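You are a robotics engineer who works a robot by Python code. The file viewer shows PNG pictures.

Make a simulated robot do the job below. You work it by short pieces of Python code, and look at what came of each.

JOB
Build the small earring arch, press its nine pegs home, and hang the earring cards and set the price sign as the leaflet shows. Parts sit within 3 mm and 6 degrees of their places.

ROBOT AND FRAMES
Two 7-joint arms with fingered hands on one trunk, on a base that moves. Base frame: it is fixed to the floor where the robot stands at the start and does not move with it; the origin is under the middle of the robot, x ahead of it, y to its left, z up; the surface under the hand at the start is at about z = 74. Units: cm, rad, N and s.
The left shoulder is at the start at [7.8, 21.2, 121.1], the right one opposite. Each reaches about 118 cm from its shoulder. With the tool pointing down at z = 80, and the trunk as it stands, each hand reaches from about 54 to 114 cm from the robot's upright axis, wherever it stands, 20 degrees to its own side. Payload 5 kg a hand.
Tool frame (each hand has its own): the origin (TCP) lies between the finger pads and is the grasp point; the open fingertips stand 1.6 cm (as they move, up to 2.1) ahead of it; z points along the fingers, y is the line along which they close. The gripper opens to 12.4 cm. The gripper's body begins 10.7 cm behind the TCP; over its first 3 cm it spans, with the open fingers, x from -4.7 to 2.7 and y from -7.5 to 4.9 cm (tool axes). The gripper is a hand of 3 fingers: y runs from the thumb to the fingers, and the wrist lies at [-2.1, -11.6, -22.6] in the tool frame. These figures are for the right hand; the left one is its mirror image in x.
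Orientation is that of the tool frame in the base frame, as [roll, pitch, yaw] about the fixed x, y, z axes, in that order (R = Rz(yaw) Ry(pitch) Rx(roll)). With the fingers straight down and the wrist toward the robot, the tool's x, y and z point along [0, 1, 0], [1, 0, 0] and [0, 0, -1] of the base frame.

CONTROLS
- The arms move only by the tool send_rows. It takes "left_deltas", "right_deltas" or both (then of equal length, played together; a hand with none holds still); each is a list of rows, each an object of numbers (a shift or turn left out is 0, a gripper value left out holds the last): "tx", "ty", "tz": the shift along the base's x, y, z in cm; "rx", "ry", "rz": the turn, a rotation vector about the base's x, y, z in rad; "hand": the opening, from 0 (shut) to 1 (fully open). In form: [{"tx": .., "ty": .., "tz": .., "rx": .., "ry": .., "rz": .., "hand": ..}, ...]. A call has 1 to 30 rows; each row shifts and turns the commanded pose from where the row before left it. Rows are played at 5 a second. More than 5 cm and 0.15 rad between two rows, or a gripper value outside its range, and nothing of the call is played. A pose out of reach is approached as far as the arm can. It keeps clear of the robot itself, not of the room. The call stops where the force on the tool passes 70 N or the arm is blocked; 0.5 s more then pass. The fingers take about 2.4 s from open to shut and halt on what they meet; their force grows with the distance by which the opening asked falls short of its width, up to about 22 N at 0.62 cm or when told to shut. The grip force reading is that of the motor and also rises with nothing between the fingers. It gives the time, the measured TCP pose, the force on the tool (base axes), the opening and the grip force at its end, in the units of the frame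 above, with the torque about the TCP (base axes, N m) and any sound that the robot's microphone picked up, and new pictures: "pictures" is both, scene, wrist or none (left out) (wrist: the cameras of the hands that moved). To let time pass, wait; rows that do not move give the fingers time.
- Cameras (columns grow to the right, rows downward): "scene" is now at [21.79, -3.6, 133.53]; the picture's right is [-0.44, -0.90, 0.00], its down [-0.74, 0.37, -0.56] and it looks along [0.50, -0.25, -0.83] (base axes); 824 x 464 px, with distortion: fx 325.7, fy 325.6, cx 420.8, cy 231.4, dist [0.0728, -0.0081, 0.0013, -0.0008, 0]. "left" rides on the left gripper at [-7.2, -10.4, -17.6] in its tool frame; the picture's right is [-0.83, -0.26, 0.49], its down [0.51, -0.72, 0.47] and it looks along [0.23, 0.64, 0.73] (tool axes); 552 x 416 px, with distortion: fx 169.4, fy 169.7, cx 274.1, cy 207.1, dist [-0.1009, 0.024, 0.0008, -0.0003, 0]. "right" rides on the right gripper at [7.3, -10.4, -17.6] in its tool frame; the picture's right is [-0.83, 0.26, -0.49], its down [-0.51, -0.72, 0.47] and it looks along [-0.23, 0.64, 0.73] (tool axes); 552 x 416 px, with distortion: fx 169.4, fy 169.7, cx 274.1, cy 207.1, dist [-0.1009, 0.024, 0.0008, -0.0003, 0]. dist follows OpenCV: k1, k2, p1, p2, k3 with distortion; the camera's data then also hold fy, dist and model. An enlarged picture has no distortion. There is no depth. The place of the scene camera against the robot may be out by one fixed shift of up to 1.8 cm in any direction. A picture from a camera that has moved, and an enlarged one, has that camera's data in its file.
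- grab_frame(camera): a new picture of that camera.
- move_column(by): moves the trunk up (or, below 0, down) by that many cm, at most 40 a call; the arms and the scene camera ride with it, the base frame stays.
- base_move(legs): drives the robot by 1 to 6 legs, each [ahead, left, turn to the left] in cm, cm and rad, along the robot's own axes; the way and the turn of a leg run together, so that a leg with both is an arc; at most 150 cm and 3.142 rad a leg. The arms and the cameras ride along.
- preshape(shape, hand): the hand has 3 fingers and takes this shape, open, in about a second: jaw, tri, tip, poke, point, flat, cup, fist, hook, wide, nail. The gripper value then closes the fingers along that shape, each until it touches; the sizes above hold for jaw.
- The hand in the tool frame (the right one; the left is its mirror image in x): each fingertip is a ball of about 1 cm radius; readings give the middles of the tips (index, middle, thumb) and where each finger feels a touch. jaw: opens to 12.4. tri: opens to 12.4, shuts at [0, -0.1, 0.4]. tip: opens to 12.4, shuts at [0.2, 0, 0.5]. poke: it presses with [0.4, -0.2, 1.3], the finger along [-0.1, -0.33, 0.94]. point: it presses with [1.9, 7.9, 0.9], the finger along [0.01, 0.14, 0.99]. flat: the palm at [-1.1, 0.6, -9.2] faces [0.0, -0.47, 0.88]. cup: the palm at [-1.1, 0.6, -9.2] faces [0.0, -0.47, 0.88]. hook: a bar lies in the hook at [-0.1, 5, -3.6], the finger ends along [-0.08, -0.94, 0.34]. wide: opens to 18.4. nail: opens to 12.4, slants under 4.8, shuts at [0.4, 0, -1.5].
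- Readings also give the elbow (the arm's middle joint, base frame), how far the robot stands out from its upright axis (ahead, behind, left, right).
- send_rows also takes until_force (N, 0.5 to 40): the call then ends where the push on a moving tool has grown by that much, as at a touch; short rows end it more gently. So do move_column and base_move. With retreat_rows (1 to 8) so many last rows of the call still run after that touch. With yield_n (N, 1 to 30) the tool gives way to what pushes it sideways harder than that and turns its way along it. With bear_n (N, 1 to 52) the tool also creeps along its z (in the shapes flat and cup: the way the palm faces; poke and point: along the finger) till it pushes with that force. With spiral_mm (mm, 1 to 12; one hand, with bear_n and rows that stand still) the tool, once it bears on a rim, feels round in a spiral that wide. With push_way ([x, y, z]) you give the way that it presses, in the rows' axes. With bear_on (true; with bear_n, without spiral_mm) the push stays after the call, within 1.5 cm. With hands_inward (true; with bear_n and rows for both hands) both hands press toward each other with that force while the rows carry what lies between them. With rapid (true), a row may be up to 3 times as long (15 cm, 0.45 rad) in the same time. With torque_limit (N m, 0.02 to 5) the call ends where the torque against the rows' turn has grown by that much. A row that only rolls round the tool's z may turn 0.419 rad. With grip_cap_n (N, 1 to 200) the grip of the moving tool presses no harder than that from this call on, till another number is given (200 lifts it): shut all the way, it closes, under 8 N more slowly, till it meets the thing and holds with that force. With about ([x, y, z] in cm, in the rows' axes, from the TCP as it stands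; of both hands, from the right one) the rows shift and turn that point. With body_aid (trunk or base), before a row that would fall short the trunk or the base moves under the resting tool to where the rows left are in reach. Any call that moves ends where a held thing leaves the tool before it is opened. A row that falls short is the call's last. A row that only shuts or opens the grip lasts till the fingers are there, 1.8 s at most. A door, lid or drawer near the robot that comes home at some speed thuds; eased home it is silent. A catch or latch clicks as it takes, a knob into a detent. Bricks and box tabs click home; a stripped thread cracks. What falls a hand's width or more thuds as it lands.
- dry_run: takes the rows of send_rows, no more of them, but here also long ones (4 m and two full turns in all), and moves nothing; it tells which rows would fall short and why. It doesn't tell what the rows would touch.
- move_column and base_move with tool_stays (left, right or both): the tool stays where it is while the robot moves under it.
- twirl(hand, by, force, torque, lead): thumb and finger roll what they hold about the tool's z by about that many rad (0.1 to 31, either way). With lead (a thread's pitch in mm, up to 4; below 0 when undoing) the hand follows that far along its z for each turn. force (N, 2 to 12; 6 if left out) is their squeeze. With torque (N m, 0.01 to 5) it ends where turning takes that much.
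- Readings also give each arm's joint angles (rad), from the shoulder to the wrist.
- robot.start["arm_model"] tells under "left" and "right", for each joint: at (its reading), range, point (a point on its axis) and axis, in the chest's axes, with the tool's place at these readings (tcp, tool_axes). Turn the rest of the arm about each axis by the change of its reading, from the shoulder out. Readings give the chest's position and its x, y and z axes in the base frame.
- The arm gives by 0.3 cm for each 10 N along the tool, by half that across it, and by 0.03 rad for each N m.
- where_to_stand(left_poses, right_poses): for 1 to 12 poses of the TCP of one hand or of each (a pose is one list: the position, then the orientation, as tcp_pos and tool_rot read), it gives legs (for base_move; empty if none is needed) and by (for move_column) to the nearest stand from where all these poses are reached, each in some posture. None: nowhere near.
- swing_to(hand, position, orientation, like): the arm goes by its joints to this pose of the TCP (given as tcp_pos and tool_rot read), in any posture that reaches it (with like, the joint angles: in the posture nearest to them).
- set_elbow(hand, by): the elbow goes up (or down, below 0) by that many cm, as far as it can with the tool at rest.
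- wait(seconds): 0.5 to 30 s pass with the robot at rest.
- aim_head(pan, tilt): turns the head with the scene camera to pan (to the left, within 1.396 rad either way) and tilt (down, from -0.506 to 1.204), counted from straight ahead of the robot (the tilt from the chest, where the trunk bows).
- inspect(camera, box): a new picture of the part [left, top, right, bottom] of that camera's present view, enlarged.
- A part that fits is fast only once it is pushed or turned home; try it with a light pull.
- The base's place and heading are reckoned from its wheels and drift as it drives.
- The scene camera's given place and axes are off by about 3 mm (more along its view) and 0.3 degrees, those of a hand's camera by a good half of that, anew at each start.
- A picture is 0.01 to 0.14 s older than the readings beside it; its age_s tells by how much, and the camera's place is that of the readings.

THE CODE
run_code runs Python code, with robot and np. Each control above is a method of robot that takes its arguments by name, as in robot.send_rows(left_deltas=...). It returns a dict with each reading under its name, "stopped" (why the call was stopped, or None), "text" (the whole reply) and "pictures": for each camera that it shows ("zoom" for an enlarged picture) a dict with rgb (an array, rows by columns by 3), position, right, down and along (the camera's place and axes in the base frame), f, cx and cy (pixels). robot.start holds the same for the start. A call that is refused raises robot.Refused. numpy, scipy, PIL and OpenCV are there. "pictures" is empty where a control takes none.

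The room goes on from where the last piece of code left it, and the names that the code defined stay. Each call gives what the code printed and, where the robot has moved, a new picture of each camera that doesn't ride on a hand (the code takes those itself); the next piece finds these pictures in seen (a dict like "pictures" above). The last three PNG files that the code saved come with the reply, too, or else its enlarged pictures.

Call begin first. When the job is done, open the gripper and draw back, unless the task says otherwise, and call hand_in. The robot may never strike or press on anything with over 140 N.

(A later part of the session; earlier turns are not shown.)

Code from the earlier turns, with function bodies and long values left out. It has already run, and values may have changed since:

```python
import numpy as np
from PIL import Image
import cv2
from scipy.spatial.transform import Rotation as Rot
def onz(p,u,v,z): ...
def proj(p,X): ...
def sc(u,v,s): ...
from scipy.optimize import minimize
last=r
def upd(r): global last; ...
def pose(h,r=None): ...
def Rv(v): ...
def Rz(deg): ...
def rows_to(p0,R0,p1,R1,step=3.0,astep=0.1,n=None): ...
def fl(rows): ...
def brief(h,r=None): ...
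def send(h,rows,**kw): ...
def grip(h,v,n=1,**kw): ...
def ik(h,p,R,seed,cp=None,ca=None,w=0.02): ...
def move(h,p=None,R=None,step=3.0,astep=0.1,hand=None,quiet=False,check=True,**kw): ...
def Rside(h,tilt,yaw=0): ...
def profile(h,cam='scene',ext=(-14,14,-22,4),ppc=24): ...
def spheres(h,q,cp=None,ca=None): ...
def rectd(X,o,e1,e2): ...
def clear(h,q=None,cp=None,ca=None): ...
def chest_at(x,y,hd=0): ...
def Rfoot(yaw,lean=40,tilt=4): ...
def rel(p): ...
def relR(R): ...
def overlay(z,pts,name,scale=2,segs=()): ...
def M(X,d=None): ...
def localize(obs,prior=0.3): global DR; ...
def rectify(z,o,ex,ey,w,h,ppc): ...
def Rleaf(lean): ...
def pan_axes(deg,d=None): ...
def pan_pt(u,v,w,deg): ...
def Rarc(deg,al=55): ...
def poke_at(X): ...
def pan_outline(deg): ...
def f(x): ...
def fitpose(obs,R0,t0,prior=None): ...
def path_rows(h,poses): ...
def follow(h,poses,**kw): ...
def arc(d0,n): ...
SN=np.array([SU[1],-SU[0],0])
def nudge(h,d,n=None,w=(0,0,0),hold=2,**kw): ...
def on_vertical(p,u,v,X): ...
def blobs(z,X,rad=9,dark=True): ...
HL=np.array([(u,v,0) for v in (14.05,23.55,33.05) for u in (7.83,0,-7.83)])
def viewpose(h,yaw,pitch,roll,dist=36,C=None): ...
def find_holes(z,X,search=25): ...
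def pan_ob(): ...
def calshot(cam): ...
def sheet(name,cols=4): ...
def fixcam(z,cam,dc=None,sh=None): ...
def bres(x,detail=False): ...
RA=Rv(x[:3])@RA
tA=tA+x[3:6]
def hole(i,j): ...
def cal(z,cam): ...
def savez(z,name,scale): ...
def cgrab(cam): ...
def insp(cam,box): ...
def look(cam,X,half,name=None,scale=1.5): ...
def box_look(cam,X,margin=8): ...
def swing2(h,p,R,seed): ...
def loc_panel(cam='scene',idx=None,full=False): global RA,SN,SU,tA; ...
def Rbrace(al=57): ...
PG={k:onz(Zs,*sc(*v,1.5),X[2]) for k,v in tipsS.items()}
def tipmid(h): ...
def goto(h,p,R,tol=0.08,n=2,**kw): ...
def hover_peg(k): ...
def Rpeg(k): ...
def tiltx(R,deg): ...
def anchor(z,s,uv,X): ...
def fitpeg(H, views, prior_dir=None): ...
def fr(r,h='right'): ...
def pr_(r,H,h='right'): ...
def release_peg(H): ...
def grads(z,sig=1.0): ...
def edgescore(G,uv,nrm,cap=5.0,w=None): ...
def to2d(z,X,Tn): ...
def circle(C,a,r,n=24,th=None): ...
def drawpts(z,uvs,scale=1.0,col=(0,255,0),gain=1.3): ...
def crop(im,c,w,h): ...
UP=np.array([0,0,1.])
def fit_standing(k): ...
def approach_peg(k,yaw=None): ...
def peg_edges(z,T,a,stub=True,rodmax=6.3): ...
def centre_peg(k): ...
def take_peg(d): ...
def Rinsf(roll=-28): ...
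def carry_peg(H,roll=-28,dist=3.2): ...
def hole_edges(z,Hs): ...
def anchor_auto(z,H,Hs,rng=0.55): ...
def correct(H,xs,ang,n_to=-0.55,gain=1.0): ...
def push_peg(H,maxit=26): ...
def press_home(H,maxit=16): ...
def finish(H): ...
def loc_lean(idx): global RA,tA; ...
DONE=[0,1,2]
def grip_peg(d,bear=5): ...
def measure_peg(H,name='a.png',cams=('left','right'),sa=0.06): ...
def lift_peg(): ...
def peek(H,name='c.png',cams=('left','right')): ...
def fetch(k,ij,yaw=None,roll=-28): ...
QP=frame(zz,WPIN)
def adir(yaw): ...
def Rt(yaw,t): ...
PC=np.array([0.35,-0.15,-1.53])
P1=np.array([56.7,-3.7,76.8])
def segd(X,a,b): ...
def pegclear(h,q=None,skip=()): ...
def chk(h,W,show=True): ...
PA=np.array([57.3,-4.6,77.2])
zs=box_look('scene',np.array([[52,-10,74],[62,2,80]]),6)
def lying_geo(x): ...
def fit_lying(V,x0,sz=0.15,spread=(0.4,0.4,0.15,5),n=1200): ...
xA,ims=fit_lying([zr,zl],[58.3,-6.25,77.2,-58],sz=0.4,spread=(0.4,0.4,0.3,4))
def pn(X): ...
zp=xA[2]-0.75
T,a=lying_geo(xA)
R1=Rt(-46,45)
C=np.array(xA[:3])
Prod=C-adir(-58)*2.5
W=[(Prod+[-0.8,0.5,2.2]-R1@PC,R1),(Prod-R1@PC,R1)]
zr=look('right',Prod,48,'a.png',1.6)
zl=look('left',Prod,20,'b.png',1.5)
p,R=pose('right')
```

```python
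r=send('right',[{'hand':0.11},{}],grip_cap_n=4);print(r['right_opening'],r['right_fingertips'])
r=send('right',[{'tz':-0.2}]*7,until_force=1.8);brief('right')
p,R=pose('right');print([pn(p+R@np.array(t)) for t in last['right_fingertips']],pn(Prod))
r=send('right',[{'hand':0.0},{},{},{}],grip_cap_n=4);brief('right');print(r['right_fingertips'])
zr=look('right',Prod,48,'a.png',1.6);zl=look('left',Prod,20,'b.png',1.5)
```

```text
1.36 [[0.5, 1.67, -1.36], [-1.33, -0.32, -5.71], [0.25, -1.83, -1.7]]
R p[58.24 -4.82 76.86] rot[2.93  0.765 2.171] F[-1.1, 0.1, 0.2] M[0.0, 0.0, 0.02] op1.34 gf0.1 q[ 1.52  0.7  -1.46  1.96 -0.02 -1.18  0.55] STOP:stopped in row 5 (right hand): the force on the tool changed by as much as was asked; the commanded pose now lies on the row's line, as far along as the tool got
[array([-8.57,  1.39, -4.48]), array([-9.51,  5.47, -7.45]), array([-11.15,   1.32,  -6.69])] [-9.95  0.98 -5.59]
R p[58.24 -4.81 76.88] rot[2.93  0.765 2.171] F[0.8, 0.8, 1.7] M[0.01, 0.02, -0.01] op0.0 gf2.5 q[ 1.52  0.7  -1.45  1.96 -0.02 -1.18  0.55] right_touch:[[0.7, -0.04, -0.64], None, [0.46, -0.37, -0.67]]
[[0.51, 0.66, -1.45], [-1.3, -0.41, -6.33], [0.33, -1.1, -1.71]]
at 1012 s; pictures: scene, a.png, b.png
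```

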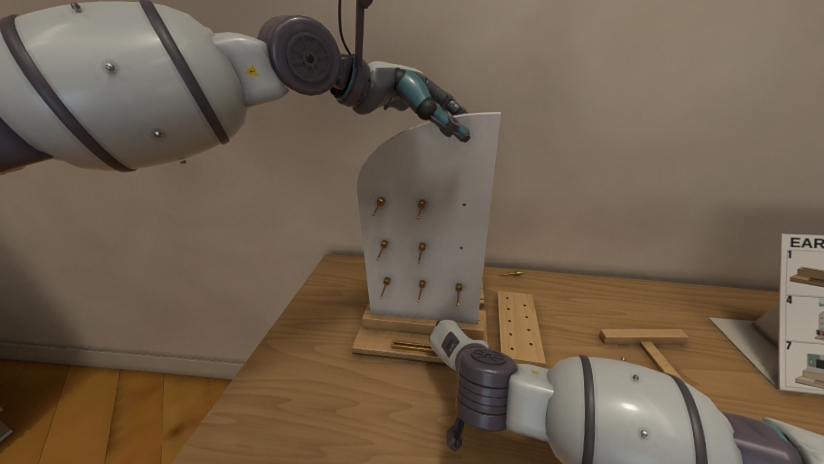

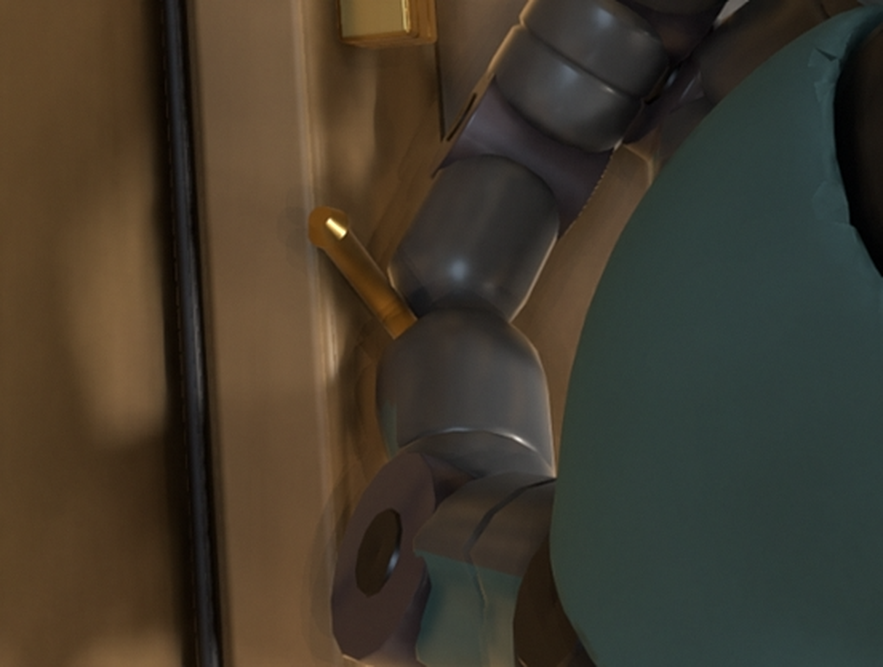

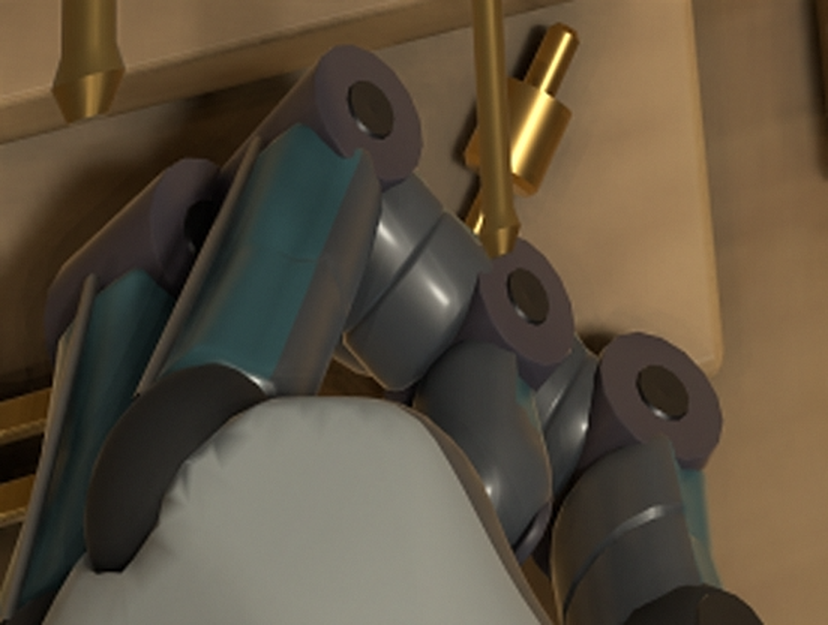

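```python
p,R=pose('right');G=p+R@np.array([0.58,-0.2,-0.65]);print(pn(G))
C=G+adir(-47)*2.2;Cn=tA+RA@[-11.0,0,-4.1];Cn[2]=C[2]
W=[]
for s in np.linspace(0.125,1,8):
    Q=Rz(34*s);W.append((C+(Cn-C)*s+Q@(p-C)+[0,0,0.12],Q@R))
chk('right',W[3::4])
r=send('right',path_rows('right',W)+[{}],until_force=4);brief('right')
zr=look('right',Prod,48,'a.png',1.6);zl=look('left',Prod,20,'b.png',1.5)
```

```text
[-10.21   0.58  -5.27]
[ 1.57  0.82 -1.51  1.98  0.06 -0.84  0.42] 0.0 {'table': (4.4, 'pip'), 'panel': (1.9, 'pip'), 'pegs': (3.2, 'knuck', 2)}
[ 1.69  0.9  -1.63  1.94  0.2  -0.47  0.24] 0.0 {'table': (4.5, 'pip'), 'panel': (4.1, 'pip'), 'pegs': (3.7, 'knuck', 2)}
R p[57.32 -4.74 76.86] rot[2.927 0.764 2.757] F[-0.9, 0.1, -0.8] M[-0.02, 0.0, -0.02] op0.0 gf3.0 q[ 1.67  0.9  -1.61  1.94  0.2  -0.47  0.23] right_touch:[[0.56, -0.09, -0.77], None, [0.51, -0.38, -0.78]]
at 1014 s; pictures: scene, a.png, b.png
```

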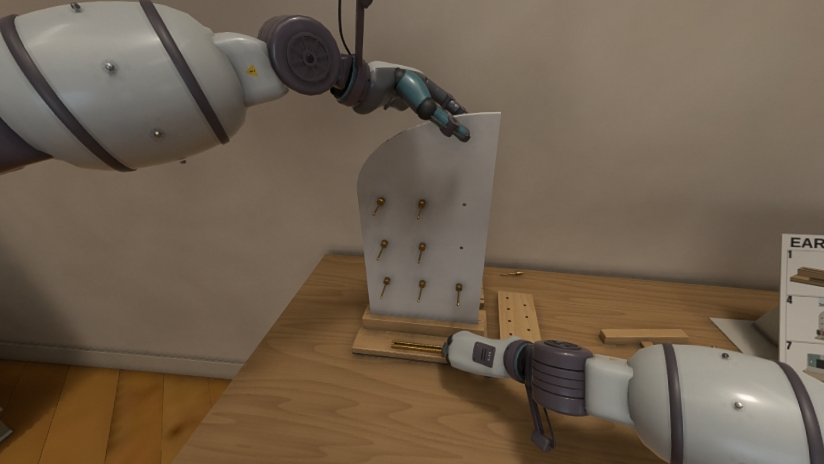

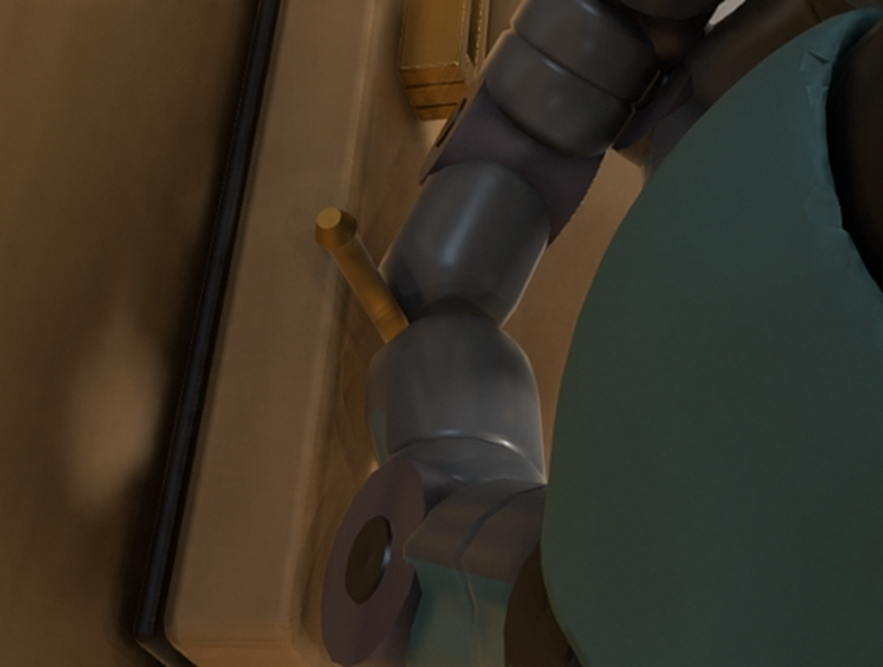

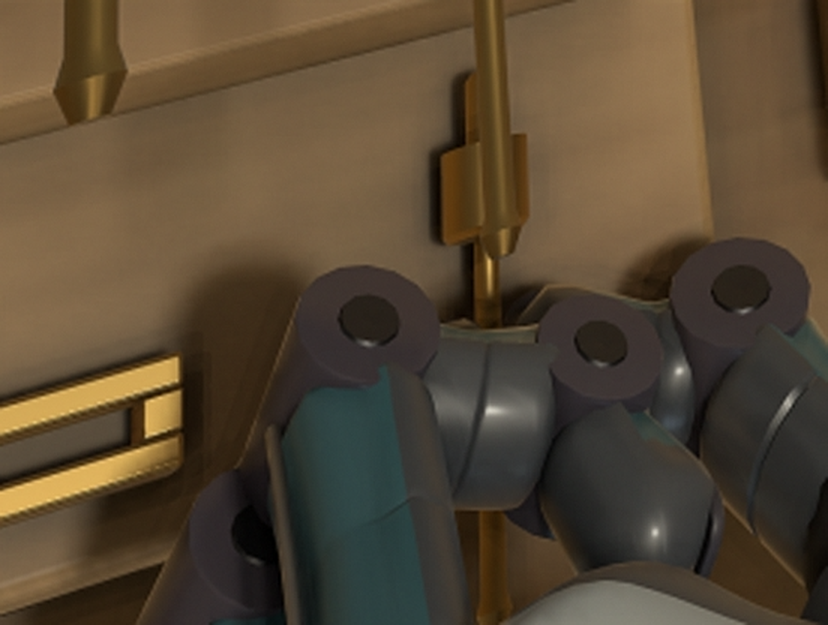

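```python
nudge('right',[0,0,-0.1],n=1,hold=1)
r=send('right',[{'hand':0.04},{'hand':0.06},{'hand':0.08},{},{},{'hand':0.12},{'hand':0.18},{},{}]);brief('right')
r=nudge('right',[-0.5,0,2.2],n=3,hold=4)
C0=tA+RA@[-11.0,0.75,-4.1]
zr=look('right',C0-SN*1.5,40);zl=look('left',C0-SN*1.5,20)
savez(zr,'a.png',1.6);savez(zl,'b.png',1.5)
```

```text
R p[57.25 -4.7  76.85] rot[2.927 0.764 2.757] F[1.0, 0.2, 0.0] M[-0.03, -0.02, -0.03] op2.18 gf0.0 q[ 1.67  0.9  -1.61  1.94  0.2  -0.47  0.23]
at 1019 s; pictures: scene, a.png, b.png
```

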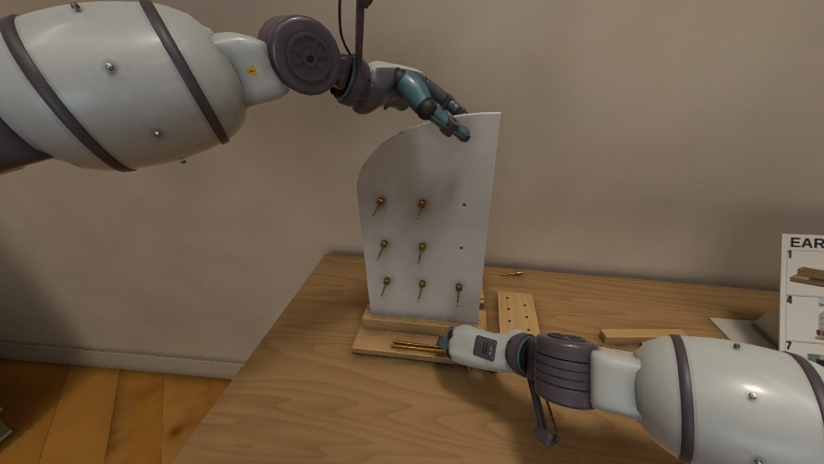

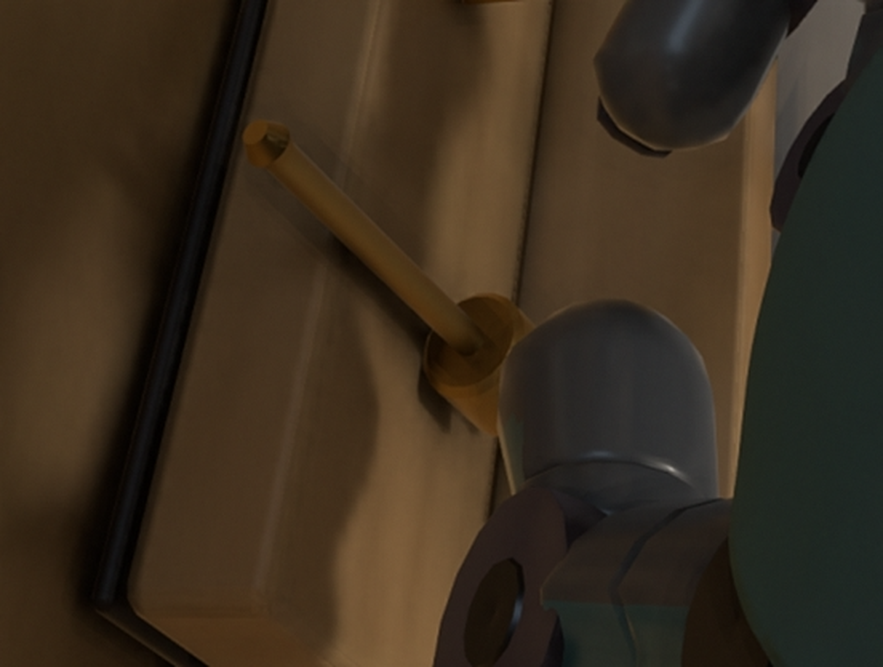

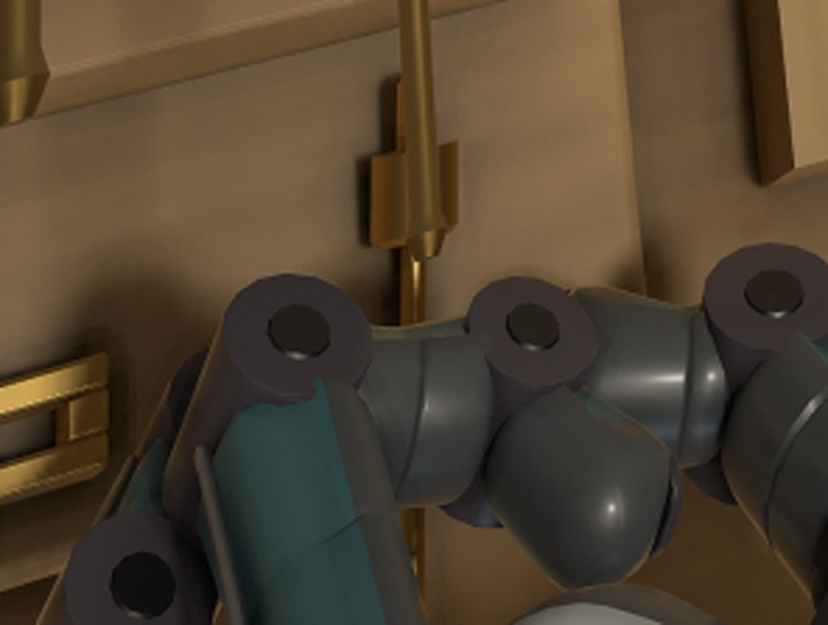

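```python
SL=[5.3]
def lying_geo(x):
    s=np.radians(SL[0]);a=adir(x[3])*np.cos(s)+UP*np.sin(s);return np.array(x[:3])+a*1.53,a
for sl in (5.3,8.5):
    SL[0]=sl;xA,ims=fit_lying([zr],[C0[0],C0[1],77.1,-14],sz=0.03,spread=(0.3,0.3,0.03,4));print(pn(xA[:3]))
    Image.fromarray(cv2.resize(ims[0],None,fx=1.4,fy=1.4)).save('a.png' if sl<6 else 'b.png')
T,a=lying_geo(xA);overlay(zl,[T,T-0.9*a,T-2.16*a],'c.png',1.5)
```

```text
lying [58.48 -5.08 77.1  -5.71] score 0.26
[-10.83   0.76  -4.19]
lying [58.47 -5.1  77.1  -8.93] score 0.27
[-10.85   0.76  -4.2 ]
at 1019 s; pictures: a.png, b.png, c.png
```

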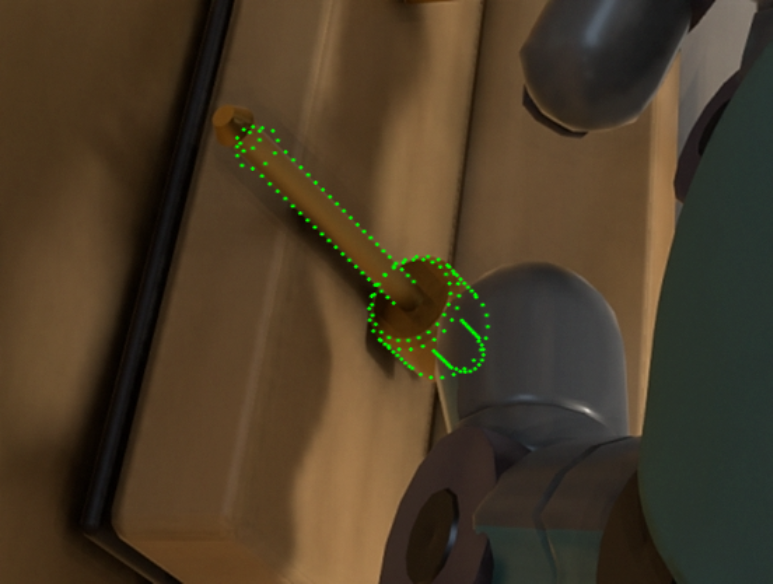

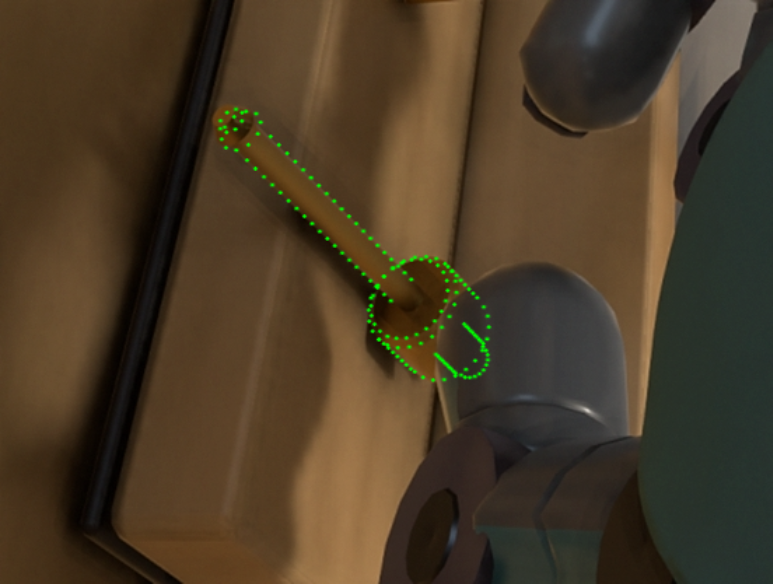

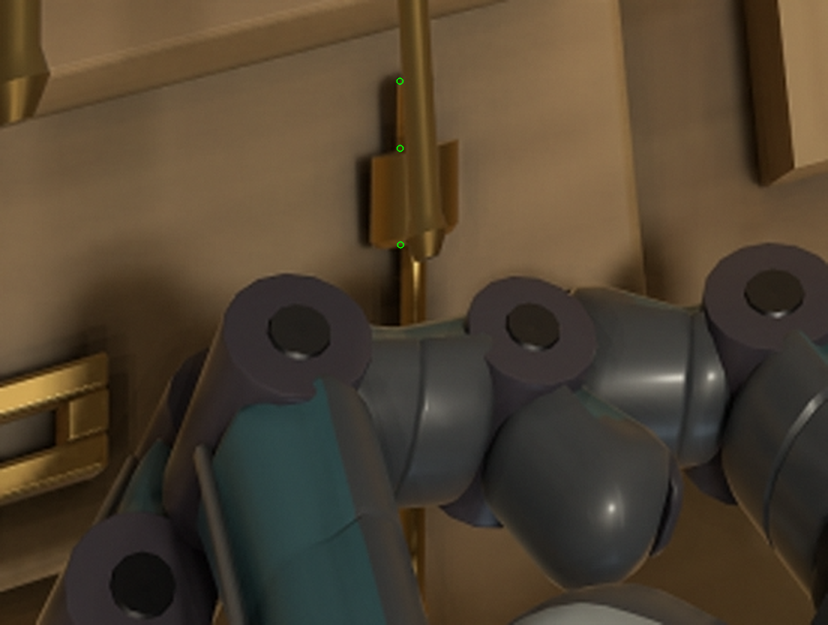

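```python
yA=-9.5;R1=Rt(yA,50);Pg=np.array([xA[0],xA[1],76.35+1.3])-adir(yA)*0.33
W=[(Pg+[0,0,1.6]-R1@PC,R1),(Pg-R1@PC,R1)];chk('right',W)
grip('right',0.14,2)
goto('right',*W[0],step=1.5);brief('right')
r=goto('right',Pg+[0,0,0.6]-R1@PC,R1,step=0.5,until_force=3);brief('right')
zr=look('right',Pg,30);zl=look('left',Pg,15)
T,a=lying_geo(xA)
Image.fromarray(np.hstack([drawpts(zr,[peg_edges(zr,T,a)[0]],gain=1.6)[:400],drawpts(zl,[])[:400]])).save('a.png')
p,R=pose('right');print([pn(p+R@np.array(t)) for t in last['right_fingertips']],pn(xA[:3]))
```

```text
[ 1.67  0.9  -1.59  1.91  0.14 -0.41  0.2 ] 0.0 {'table': (5.8, 'pip'), 'panel': (4.0, 'pip'), 'pegs': (2.6, 'knuck', 2)}
[ 1.63  0.89 -1.57  1.89  0.11 -0.4   0.2 ] 0.0 {'table': (4.2, 'pip'), 'panel': (4.0, 'pip'), 'pegs': (2.9, 'knuck', 2)}
R p[59.65 -4.99 78.64] rot[2.902 0.851 2.784] F[0.2, 0.6, -0.4] M[-0.02, 0.01, -0.04] op1.75 gf0.0 q[ 1.66  0.9  -1.58  1.91  0.15 -0.41  0.19]
R p[59.52 -5.09 77.55] rot[2.907 0.848 2.789] F[-0.1, 1.1, -0.2] M[0.0, -0.02, 0.0] op1.75 gf0.0 q[ 1.65  0.89 -1.58  1.9   0.11 -0.4   0.21]
[array([-8.89,  2.12, -4.61]), array([-11.82,   5.78,  -6.7 ]), array([-12.83,   1.78,  -4.8 ])] [-10.85   0.76  -4.2 ]
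at 1024 s; pictures: scene, a.png
```

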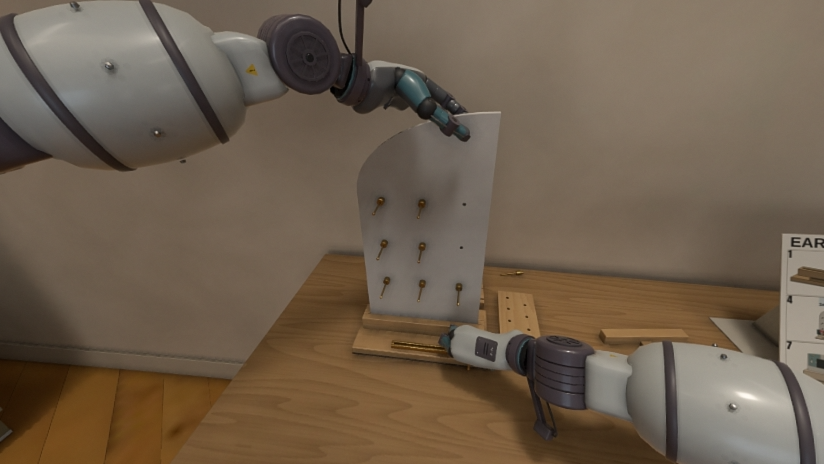

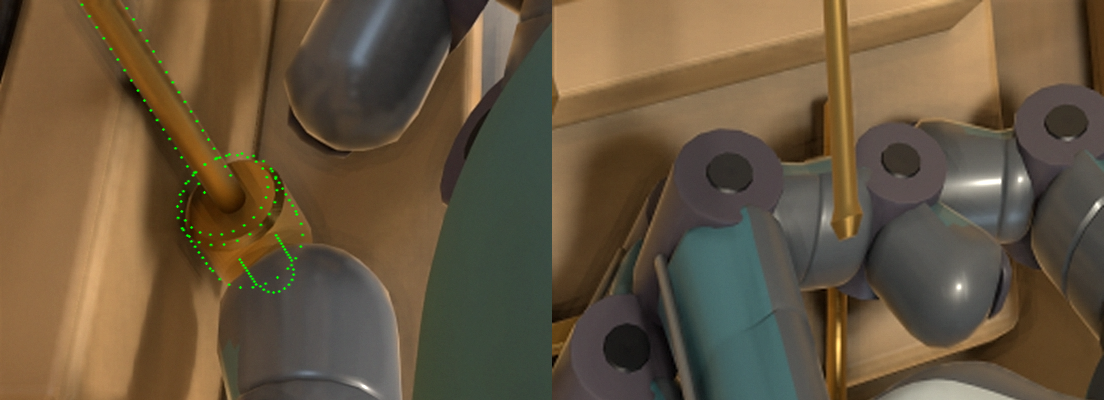

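```python
p,R=pose('right');d=Pg-(p+R@PC);d[2]=0;print(d.round(2))
nudge('right',d,n=1,hold=1)
r=send('right',[{'tz':-0.2}]*7,until_force=2.5);brief('right')
r=send('right',[{'hand':0.115},{}],grip_cap_n=5)
r=send('right',[{}]*4,bear_n=4,push_way=[0,0,-1]);brief('right')
p,R=pose('right');print([pn(p+R@np.array(t)) for t in last['right_fingertips']],pn(xA[:3]))
r=send('right',[{'hand':0.0},{},{},{},{}],bear_n=4,push_way=[0,0,-1],grip_cap_n=5);brief('right');print(r['right_fingertips'])
p,R=pose('right');print([pn(p+R@np.array(t)) for t in last['right_fingertips']],pn(xA[:3]))
r=nudge('right',[0,0,0.7],n=3);brief('right');print(r['right_fingertips'])
zr=look('right',Pg,30);zl=look('left',Pg,15)
Image.fromarray(np.hstack([drawpts(zr,[],gain=1.6)[:400],drawpts(zl,[])[:400]])).save('a.png')
```

```text
[0.04 0.06 0.  ]
R p[59.56 -5.15 76.87] rot[2.907 0.848 2.789] F[1.0, 0.4, 1.3] M[-0.03, 0.04, 0.0] op1.74 gf0.1 q[ 1.63  0.89 -1.58  1.89  0.1  -0.4   0.21] STOP:stopped in row 6 (right hand): the force on the tool changed by as much as was asked; the commanded pose now lies on the row's line, as far along as the tool got right_touch:[None, None, [0.98, -2.31, -0.68]]
R p[59.53 -5.1  76.82] rot[2.903 0.85  2.785] F[0.0, 0.2, 3.8] M[-0.05, 0.02, -0.01] op1.38 gf0.1 q[ 1.63  0.89 -1.58  1.89  0.1  -0.4   0.21] right_touch:[None, None, [0.83, -2.1, -0.7]]
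[array([-9.04,  1.22, -4.46]), array([-11.76,   5.07,  -6.6 ]), array([-12.56,   1.  ,  -4.52])] [-10.85   0.76  -4.2 ]
R p[59.51 -4.97 76.72] rot[2.9   0.849 2.781] F[1.1, 0.2, 3.1] M[0.0, 0.01, 0.0] op0.85 gf5.1 q[ 1.63  0.89 -1.58  1.89  0.1  -0.4   0.21] right_touch:[[0.56, 0.6, -1.14], None, [0.56, -0.95, -1.19]]
[[0.61, 1.32, -1.48], [-1.35, -0.42, -6.85], [0.16, -1.47, -1.71]]
[array([-9.3 ,  1.09, -4.65]), array([-11.69,   5.76,  -7.5 ]), array([-12.13,   1.13,  -4.65])] [-10.85   0.76  -4.2 ]
R p[59.54 -5.08 77.31] rot[2.9   0.849 2.781] F[0.8, 0.1, -0.5] M[0.01, 0.05, 0.02] op0.74 gf2.6 q[ 1.64  0.89 -1.58  1.9   0.11 -0.4   0.21] right_touch:[[0.56, 0.51, -0.64], None, [0.55, -0.79, -0.71]]
[[0.61, 1.2, -1.49], [-1.3, -0.31, -6.46], [0.28, -1.53, -1.74]]
at 1031 s; pictures: scene, a.png
```

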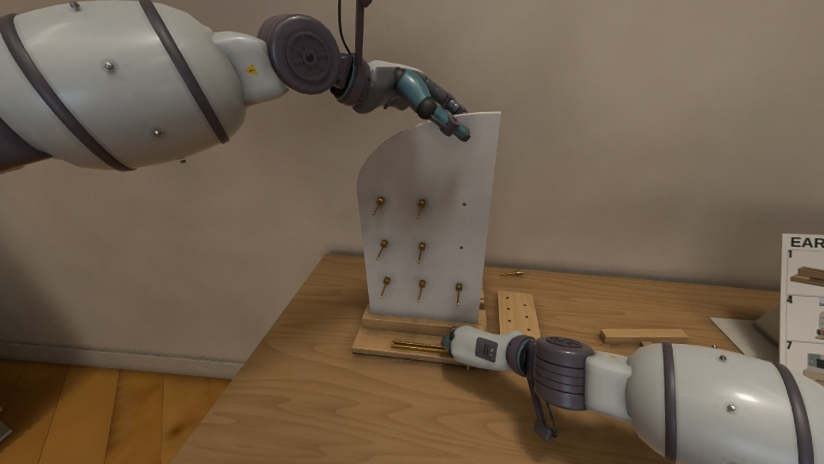

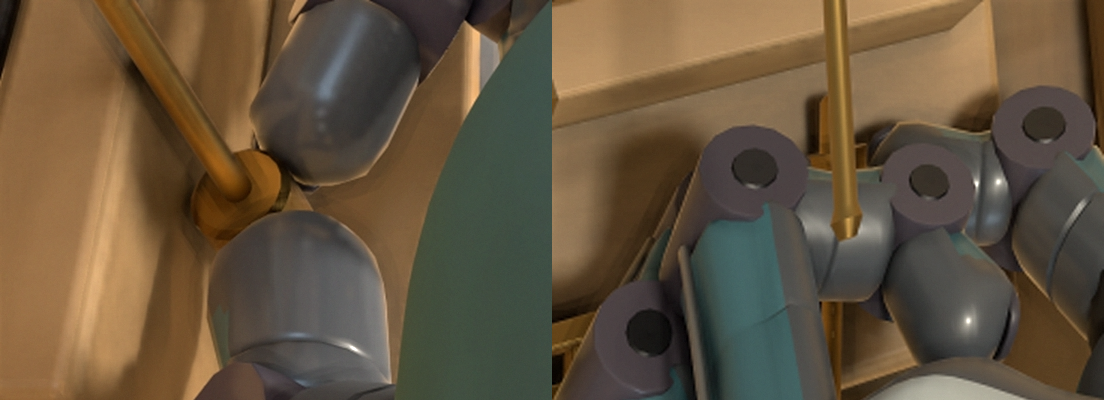

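```python
def held_geo(x,p,R):
    th,ph=np.radians(x[3]),np.radians(x[4]);a=QP@np.array([-np.sin(th)*np.cos(ph),np.sin(ph),np.cos(th)*np.cos(ph)])
    c=PC+QP@np.array(x[:3]);return p+R@(c+1.53*a),R@a
def fit_held(V,x0,spread=(0.25,0.03,0.25,4,3),n=1200,sy=0.05):
    p,R=pose('right');Gs=[(v,grads(v,1.1),grads(v,3.0)) for v in V];x0=np.array(x0,float)
    def f(x,k=1):
        T,a=held_geo(x,p,R);return -sum(edgescore(g[k],*peg_edges(g[0],T,a),cap=4.0 if k==1 else 2.5) for g in Gs)+0.01*((x[1]-x0[1])/sy)**2
    rng=np.random.default_rng(1);c=[x0+rng.normal(0,1,5)*spread for i in range(n)];c.sort(key=lambda x:f(x,2));res=[]
    for y0 in c[:10]:
        for k,st in ((2,1.0),(1,0.6)):
            s=minimize(f,y0,args=(k,),method='Nelder-Mead',options=dict(initial_simplex=np.vstack([y0,y0+st*np.diag([.07,.03,.07,1.5,1.5])]),xatol=0.003,fatol=1e-4,maxfev=250));y0=s.x
        res.append(s)
    b=min(res,key=lambda s:s.fun);T,a=held_geo(b.x,p,R);print('held',b.x.round(2),'score',round(-b.fun,2),'collar',pn(T-1.53*a),'dir',(RA.T@a).round(3))
    return b.x,[drawpts(v,[peg_edges(v,T,a)[0]],gain=1.7) for v in V]
zr2=look('right',Pg-SN*1.5,38)
xh,ims=fit_held([zr2],[0.2,0,0.6,47,0]);Image.fromarray(cv2.resize(ims[0],None,fx=1.6,fy=1.6)).save('a.png')
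```

```text
held [ 0.39  0.01  0.62 50.71 -0.1 ] score 0.28 collar [-10.89   0.97  -4.32] dir [-0.034  0.171  0.985]
at 1031 s; pictures: a.png
```

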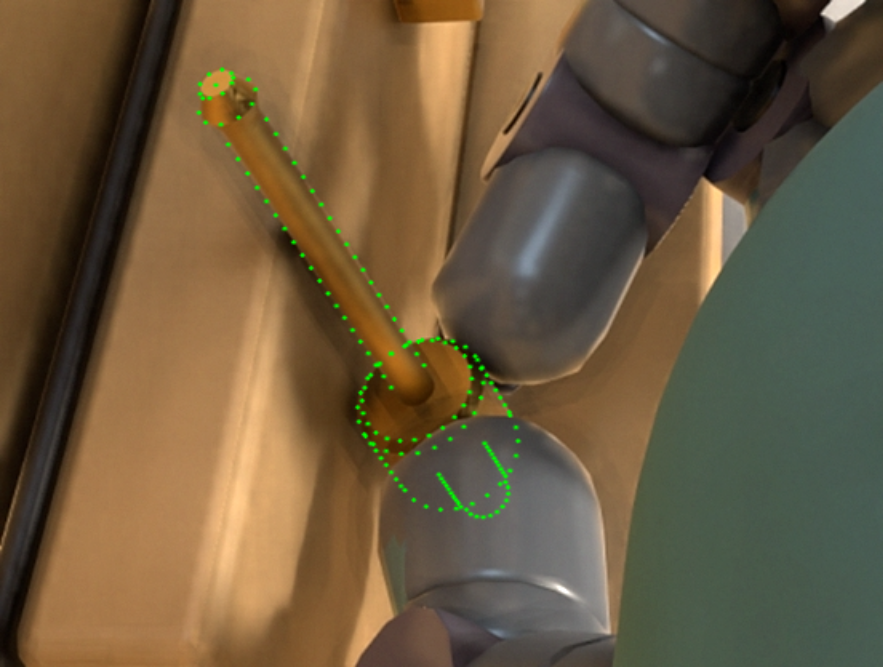

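```python
r=nudge('right',[0,0,0.45],n=2);brief('right')
for i in range(3):
    r=upd(robot.wait(seconds=2));print(r['right_opening'],r['right_grip_force'],r.get('right_touch'),r['right_fingertips'][0],r['right_fingertips'][2])
zr2=look('right',Pg-SN*1.5+[0,0,0.5],38)
xh,ims=fit_held([zr2],xh,spread=(0.15,0.03,0.15,4,3),n=600);Image.fromarray(cv2.resize(ims[0],None,fx=1.6,fy=1.6)).save('a.png')
```

```text
R p[59.52 -5.11 77.84] rot[2.902 0.851 2.783] F[-0.1, 0.2, 0.0] M[-0.02, 0.0, -0.02] op0.74 gf2.8 q[ 1.65  0.9  -1.58  1.9   0.12 -0.4   0.2 ] right_touch:[[0.57, 0.46, -0.68], None, [0.6, -0.83, -0.69]]
0.74 3.0 [[0.55, 0.54, -0.68], None, [0.63, -0.78, -0.68]] [0.61, 1.2, -1.49] [0.28, -1.53, -1.74]
0.74 3.3 [[0.6, 0.46, -0.76], None, [0.57, -0.77, -0.73]] [0.61, 1.2, -1.49] [0.28, -1.53, -1.74]
0.74 3.3 [[0.67, 0.48, -0.71], None, [0.53, -0.83, -0.7]] [0.61, 1.2, -1.49] [0.28, -1.53, -1.74]
held [ 0.51  0.02  0.58 51.14  0.13] score 0.3 collar [-10.91   1.45  -4.42] dir [-0.03   0.18   0.983]
at 1038 s; pictures: scene, a.png
```

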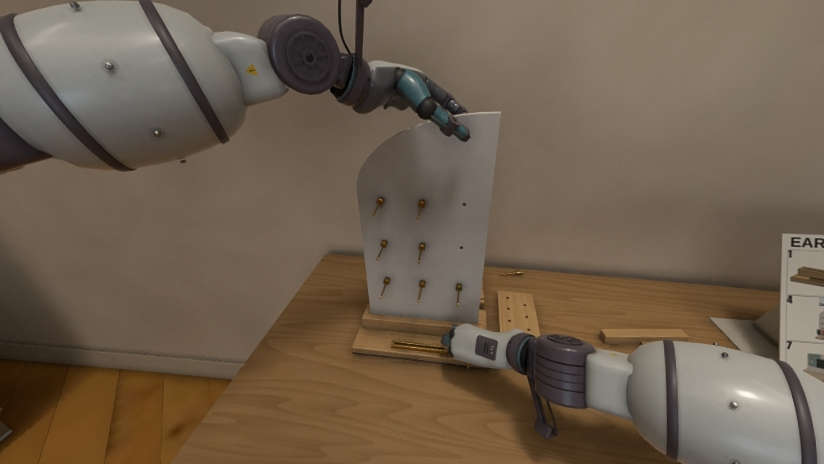

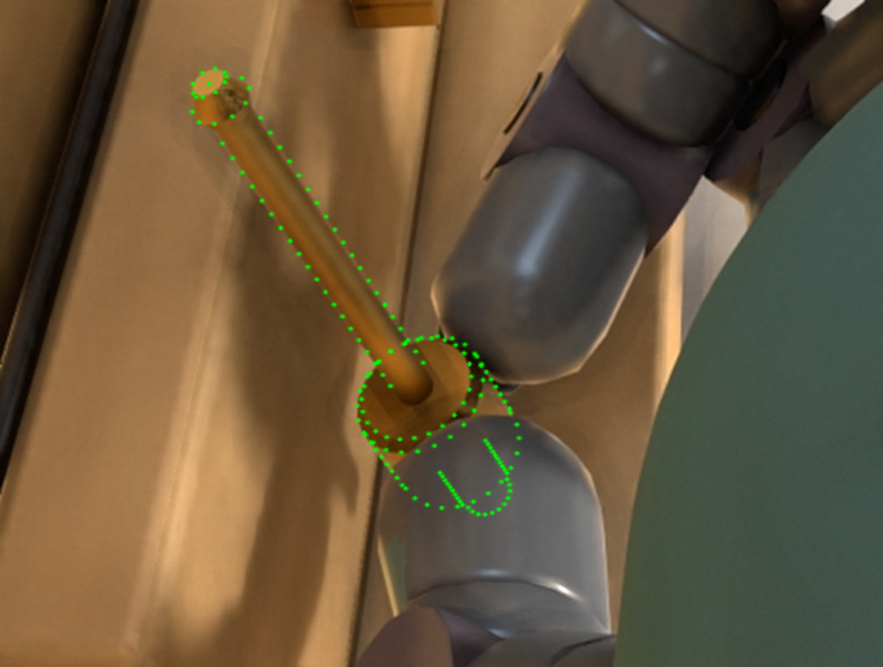

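```python
def held_tool(x):
    T,a=held_geo(x,np.zeros(3),np.eye(3));return T,a
xh=np.array([0.45,0.015,0.6,51,0]);Tt,at=held_tool(xh)
HB=lambda k: PG[k]*[1,1,0]+[0,0,76.25]
R2=Rt(-72,-51);print(R2@at)
p,R=pose('right')
W=[(p+[-1.5,0,1.2],R),(p+[-7,-2,3.5],R),(np.array([52,-17,81.5])-Rt(-35,10)@Tt,Rt(-35,10)),(HB('R3')+[-2,-0.5,4.5]-R2@Tt,R2),(HB('R3')+[0,0,1.5]-R2@Tt,R2)]
chk('right',W);print(robot.dry_run(right_deltas=fl(path_rows('right',W)))['text'],len(path_rows('right',W)))
```

```text
[ 0. -0. -1.]
[ 1.66  0.92 -1.58  1.96  0.13 -0.44  0.2 ] 0.0 {'table': (5.4, 'pip'), 'panel': (4.3, 'pip'), 'pegs': (3.2, 'knuck', 2)}
[ 1.64  1.03 -1.57  2.12  0.11 -0.49  0.21] 0.0 {'table': (6.8, 'pip'), 'panel': (6.5, 'pip'), 'pegs': (4.1, 'knuck', 2)}
[ 1.91  1.11 -1.68  1.99  1.08 -0.6   0.17] 0.0 {'table': (9.1, 'pip'), 'panel': (6.9, 'pip'), 'pegs': (4.7, 'pip', 2)}
[ 1.6   1.07 -1.39  1.55  2.26 -0.53  0.02] 0.0 {'table': (6.8, 'pip'), 'panel': (6.6, 'pip'), 'pegs': (10.3, 'pip', 2)}
[ 1.56  1.   -1.37  1.46  2.28 -0.55 -0.04] 0.0 {'table': (3.8, 'pip'), 'panel': (11.8, 'pip')}
every row is in reach
right fingertips at the last pose, as now bent (base frame): [[61.7, -19.3, 79.3], [61.0, -24.6, 81.0], [59.1, -20.1, 79.3]] 19
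at 1038 s; pictures: scene
```

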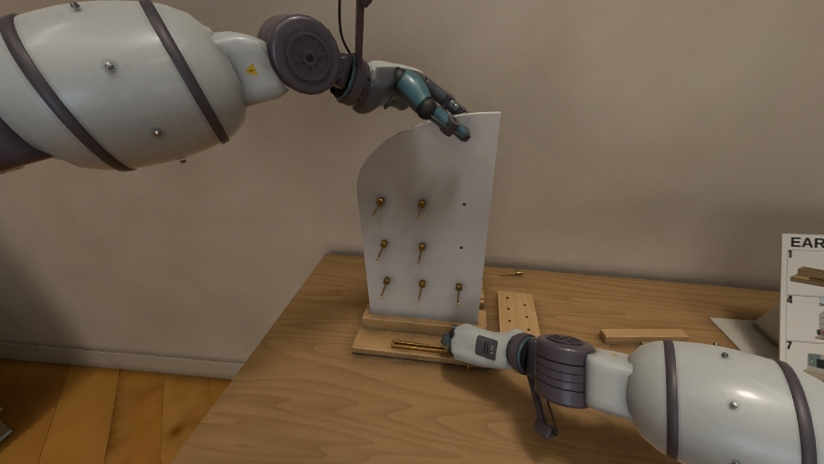

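```python
def slow(h,W,step=1.5,astep=0.07,**kw):
    p0,R0=pose(h);rows=[]
    for p,R in W: rows+=rows_to(p0,R0,p,R,step,astep);p0,R0=np.array(p),R
    for i in range(0,len(rows),30):
        t=robot.dry_run(**{h+'_deltas':fl(rows[i:i+30])})['text']
        if not t.startswith('every row'): raise RuntimeError(t)
        r=send(h,rows[i:i+30],**kw)
        if r['stopped']: break
    brief(h);return r
slow('right',W[:-1]);assert last['right_opening']>0.6
goto('right',*W[-1],step=1.0);brief('right')
Hb=HB('R3');p,R=pose('right');T,a=held_geo(xh,p,R)
V={c:look(c,Hb+[0,0,2],hf) for c,hf in (('scene',40),('right',40),('left',20))}
def blk_edges(z,ks):
    X=[];Tn=[]
    for k in ks: c,t=circle(HB(k),UP,0.32,28);X.append(c);Tn.append(t)
    return to2d(z,np.vstack(X),np.vstack(Tn))
for c,nm in (('scene','a.png'),('right','b.png'),('left','c.png')):
    Image.fromarray(drawpts(V[c],[peg_edges(V[c],T,a)[0],blk_edges(V[c],['R3','R2','L4','L3'])[0][::2]],1.5)).save(nm)
```

```text
R p[ 58.2  -19.2   80.98] rot[-3.089 -0.892  1.688] F[0.3, 0.1, 0.3] M[-0.03, -0.02, -0.01] op0.72 gf3.5 q[ 1.65  1.07 -1.47  1.55  2.33 -0.5  -0.03] right_touch:[[0.58, 0.64, -0.76], None, [0.95, -0.82, -0.68]]
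R p[ 60.41 -18.85  78.1 ] rot[-3.078 -0.893  1.688] F[0.1, 0.4, 0.4] M[-0.02, 0.02, -0.01] op0.68 gf3.0 q[ 1.61  1.   -1.43  1.45  2.34 -0.54 -0.08] right_touch:[[0.71, 0.58, -0.64], None, [0.62, -0.77, -0.57]]
at 1049 s; pictures: scene, a.png, b.png, c.png
```

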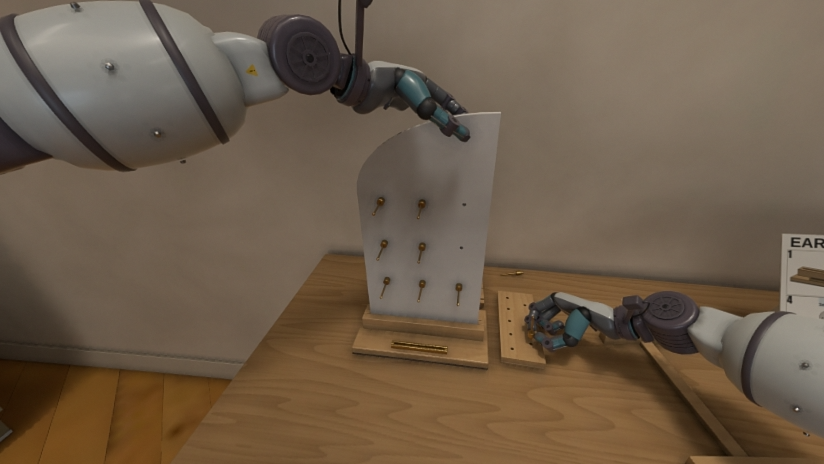

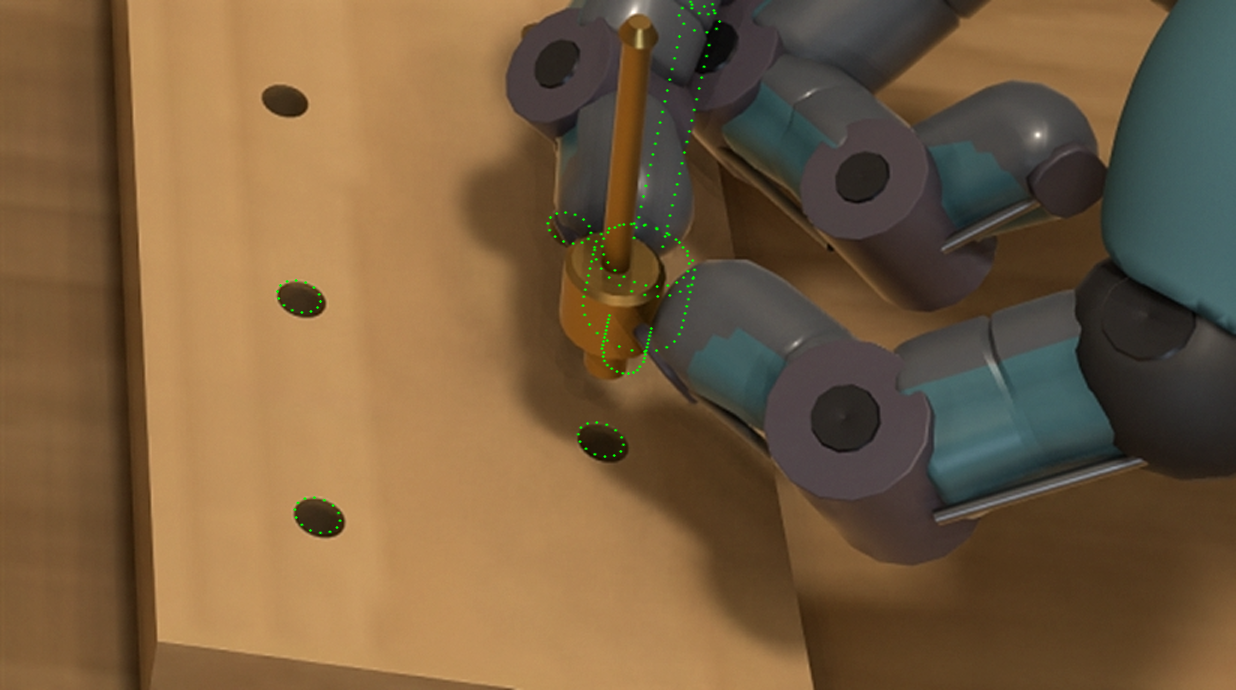

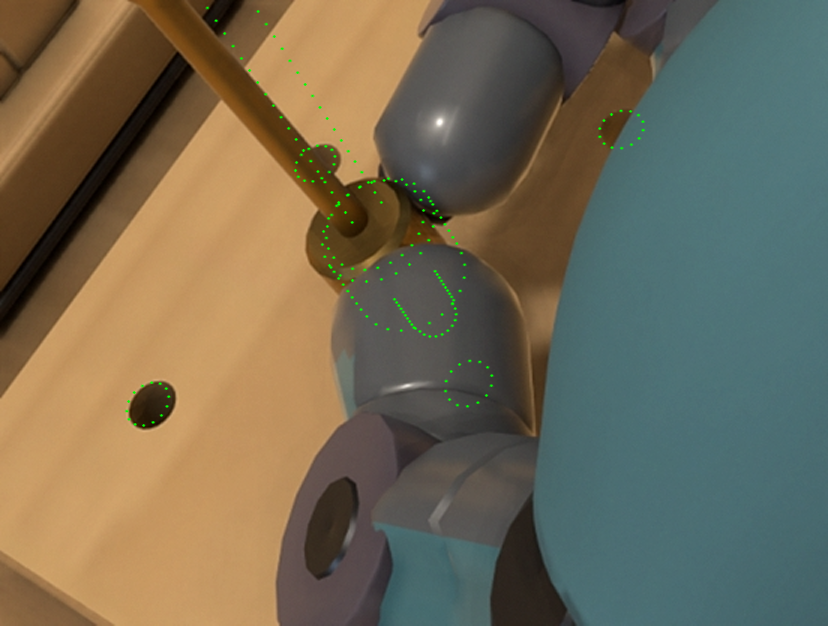

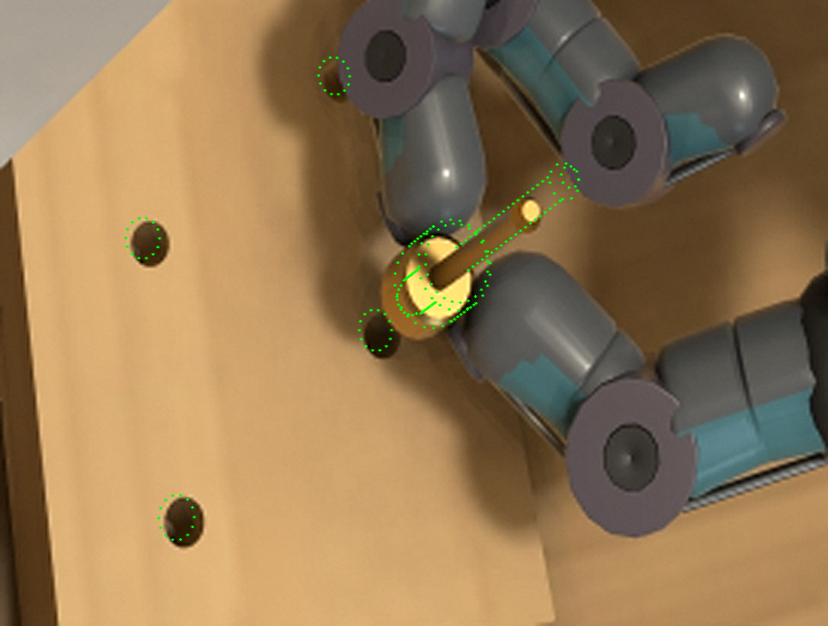

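```python
def blk_edges(z,ks):
    X=[];Tn=[]
    for k in ks: c,t=circle(HB(k),UP,0.335,28);X.append(c);Tn.append(t)
    return to2d(z,np.vstack(X),np.vstack(Tn))
def anchor_blk(z,ks,rng=0.35):
    G=grads(z,1.0);uv,nr=blk_edges(z,ks);Hh=HB(ks[0]);ppc=z['f']/((Hh-z['position'])@z['along'])
    g=np.arange(-rng*ppc,rng*ppc,0.8);f=lambda x:-edgescore(G,uv+np.array(x),nr,3.0)
    b=min((f((a,c)),a,c) for a in g for c in g)
    s=minimize(f,b[1:],method='Nelder-Mead',options=dict(initial_simplex=np.array(b[1:])+[[0,0],[.5,0],[0,.5]],xatol=0.05))
    zz,e=anchor(z,1,proj(z,[Hh])[0]+s.x,Hh);return zz,e,-s.fun
def fit_free(Vs,T0,a0,sp=0.2,sa=0.06,n=1500,wts=None):
    Gs=[(v,grads(v,1.1),grads(v,3.0)) for v in Vs];e1=np.cross(a0,[0.3,0.9,0.1]);e1/=np.linalg.norm(e1);e2=np.cross(a0,e1);wts=wts or [1]*len(Vs)
    def geo(x):
        a=a0+x[3]*e1+x[4]*e2;a/=np.linalg.norm(a);return T0+x[:3]-2*a0+2*a,a
    def f(x,k=1):
        T,a=geo(x);return -sum(w*edgescore(g[k],*peg_edges(g[0],T,a),cap=5.0 if k==1 else 3.0) for g,w in zip(Gs,wts))
    rng=np.random.default_rng(1);c=[rng.normal(0,1,5)*[sp,sp,sp,sa,sa] for i in range(n)];c.sort(key=lambda x:f(x,2));res=[]
    for x0 in c[:8]:
        for k,st in ((2,1.0),(1,0.6)):
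            s=minimize(f,x0,args=(k,),method='Nelder-Mead',options=dict(initial_simplex=np.vstack([x0,x0+st*np.diag([.07,.07,.07,.02,.02])]),xatol=0.003,fatol=1e-4,maxfev=250));x0=s.x
        res.append(s)
    b=min(res,key=lambda s:s.fun);return geo(b.x)+(-b.fun,)
def meas_stand(V,T0,a0,k='R3',sp=0.2,sa=0.06):
    A={}
    for c in V:
        A[c],e,s_=anchor_blk(V[c],[k] if c=='scene' else ([k,'L4','L3'] if c=='left' else ['L4','L3']));print(c,e.round(2),round(s_,2),end='; ')
    T,a,s_=fit_free(list(A.values()),T0,a0,sp,sa,wts=[0.5 if c=='right' else 1 for c in A]);print('\nstub-hole',(T-HB(k)).round(2),'dir',a.round(3),round(s_,2))
    SS={'scene':1.5,'left':1.8,'right':1.0}
    Image.fromarray(np.hstack([crop(drawpts(A[c],[peg_edges(A[c],T,a)[0],blk_edges(A[c],[k,'L4'])[0][::2]],SS[c]),proj(A[c],[T-a*1.0])[0]*SS[c],410,410) for c in A])).save('a.png')
    return T,a
T1,a1=meas_stand(V,T+[0,0.22,0],np.array([0,-0.07,-1])/np.hypot(0.07,1))
```

```text
scene [0.05 0.03 0.03] 0.76; right [-0.03  0.06  0.04] 0.68; left [ 0.13  0.08 -0.03] 0.82; 
stub-hole [0.17 0.16 1.4 ] dir [ 0.023 -0.097 -0.995] 1.13
at 1049 s; pictures: a.png
```

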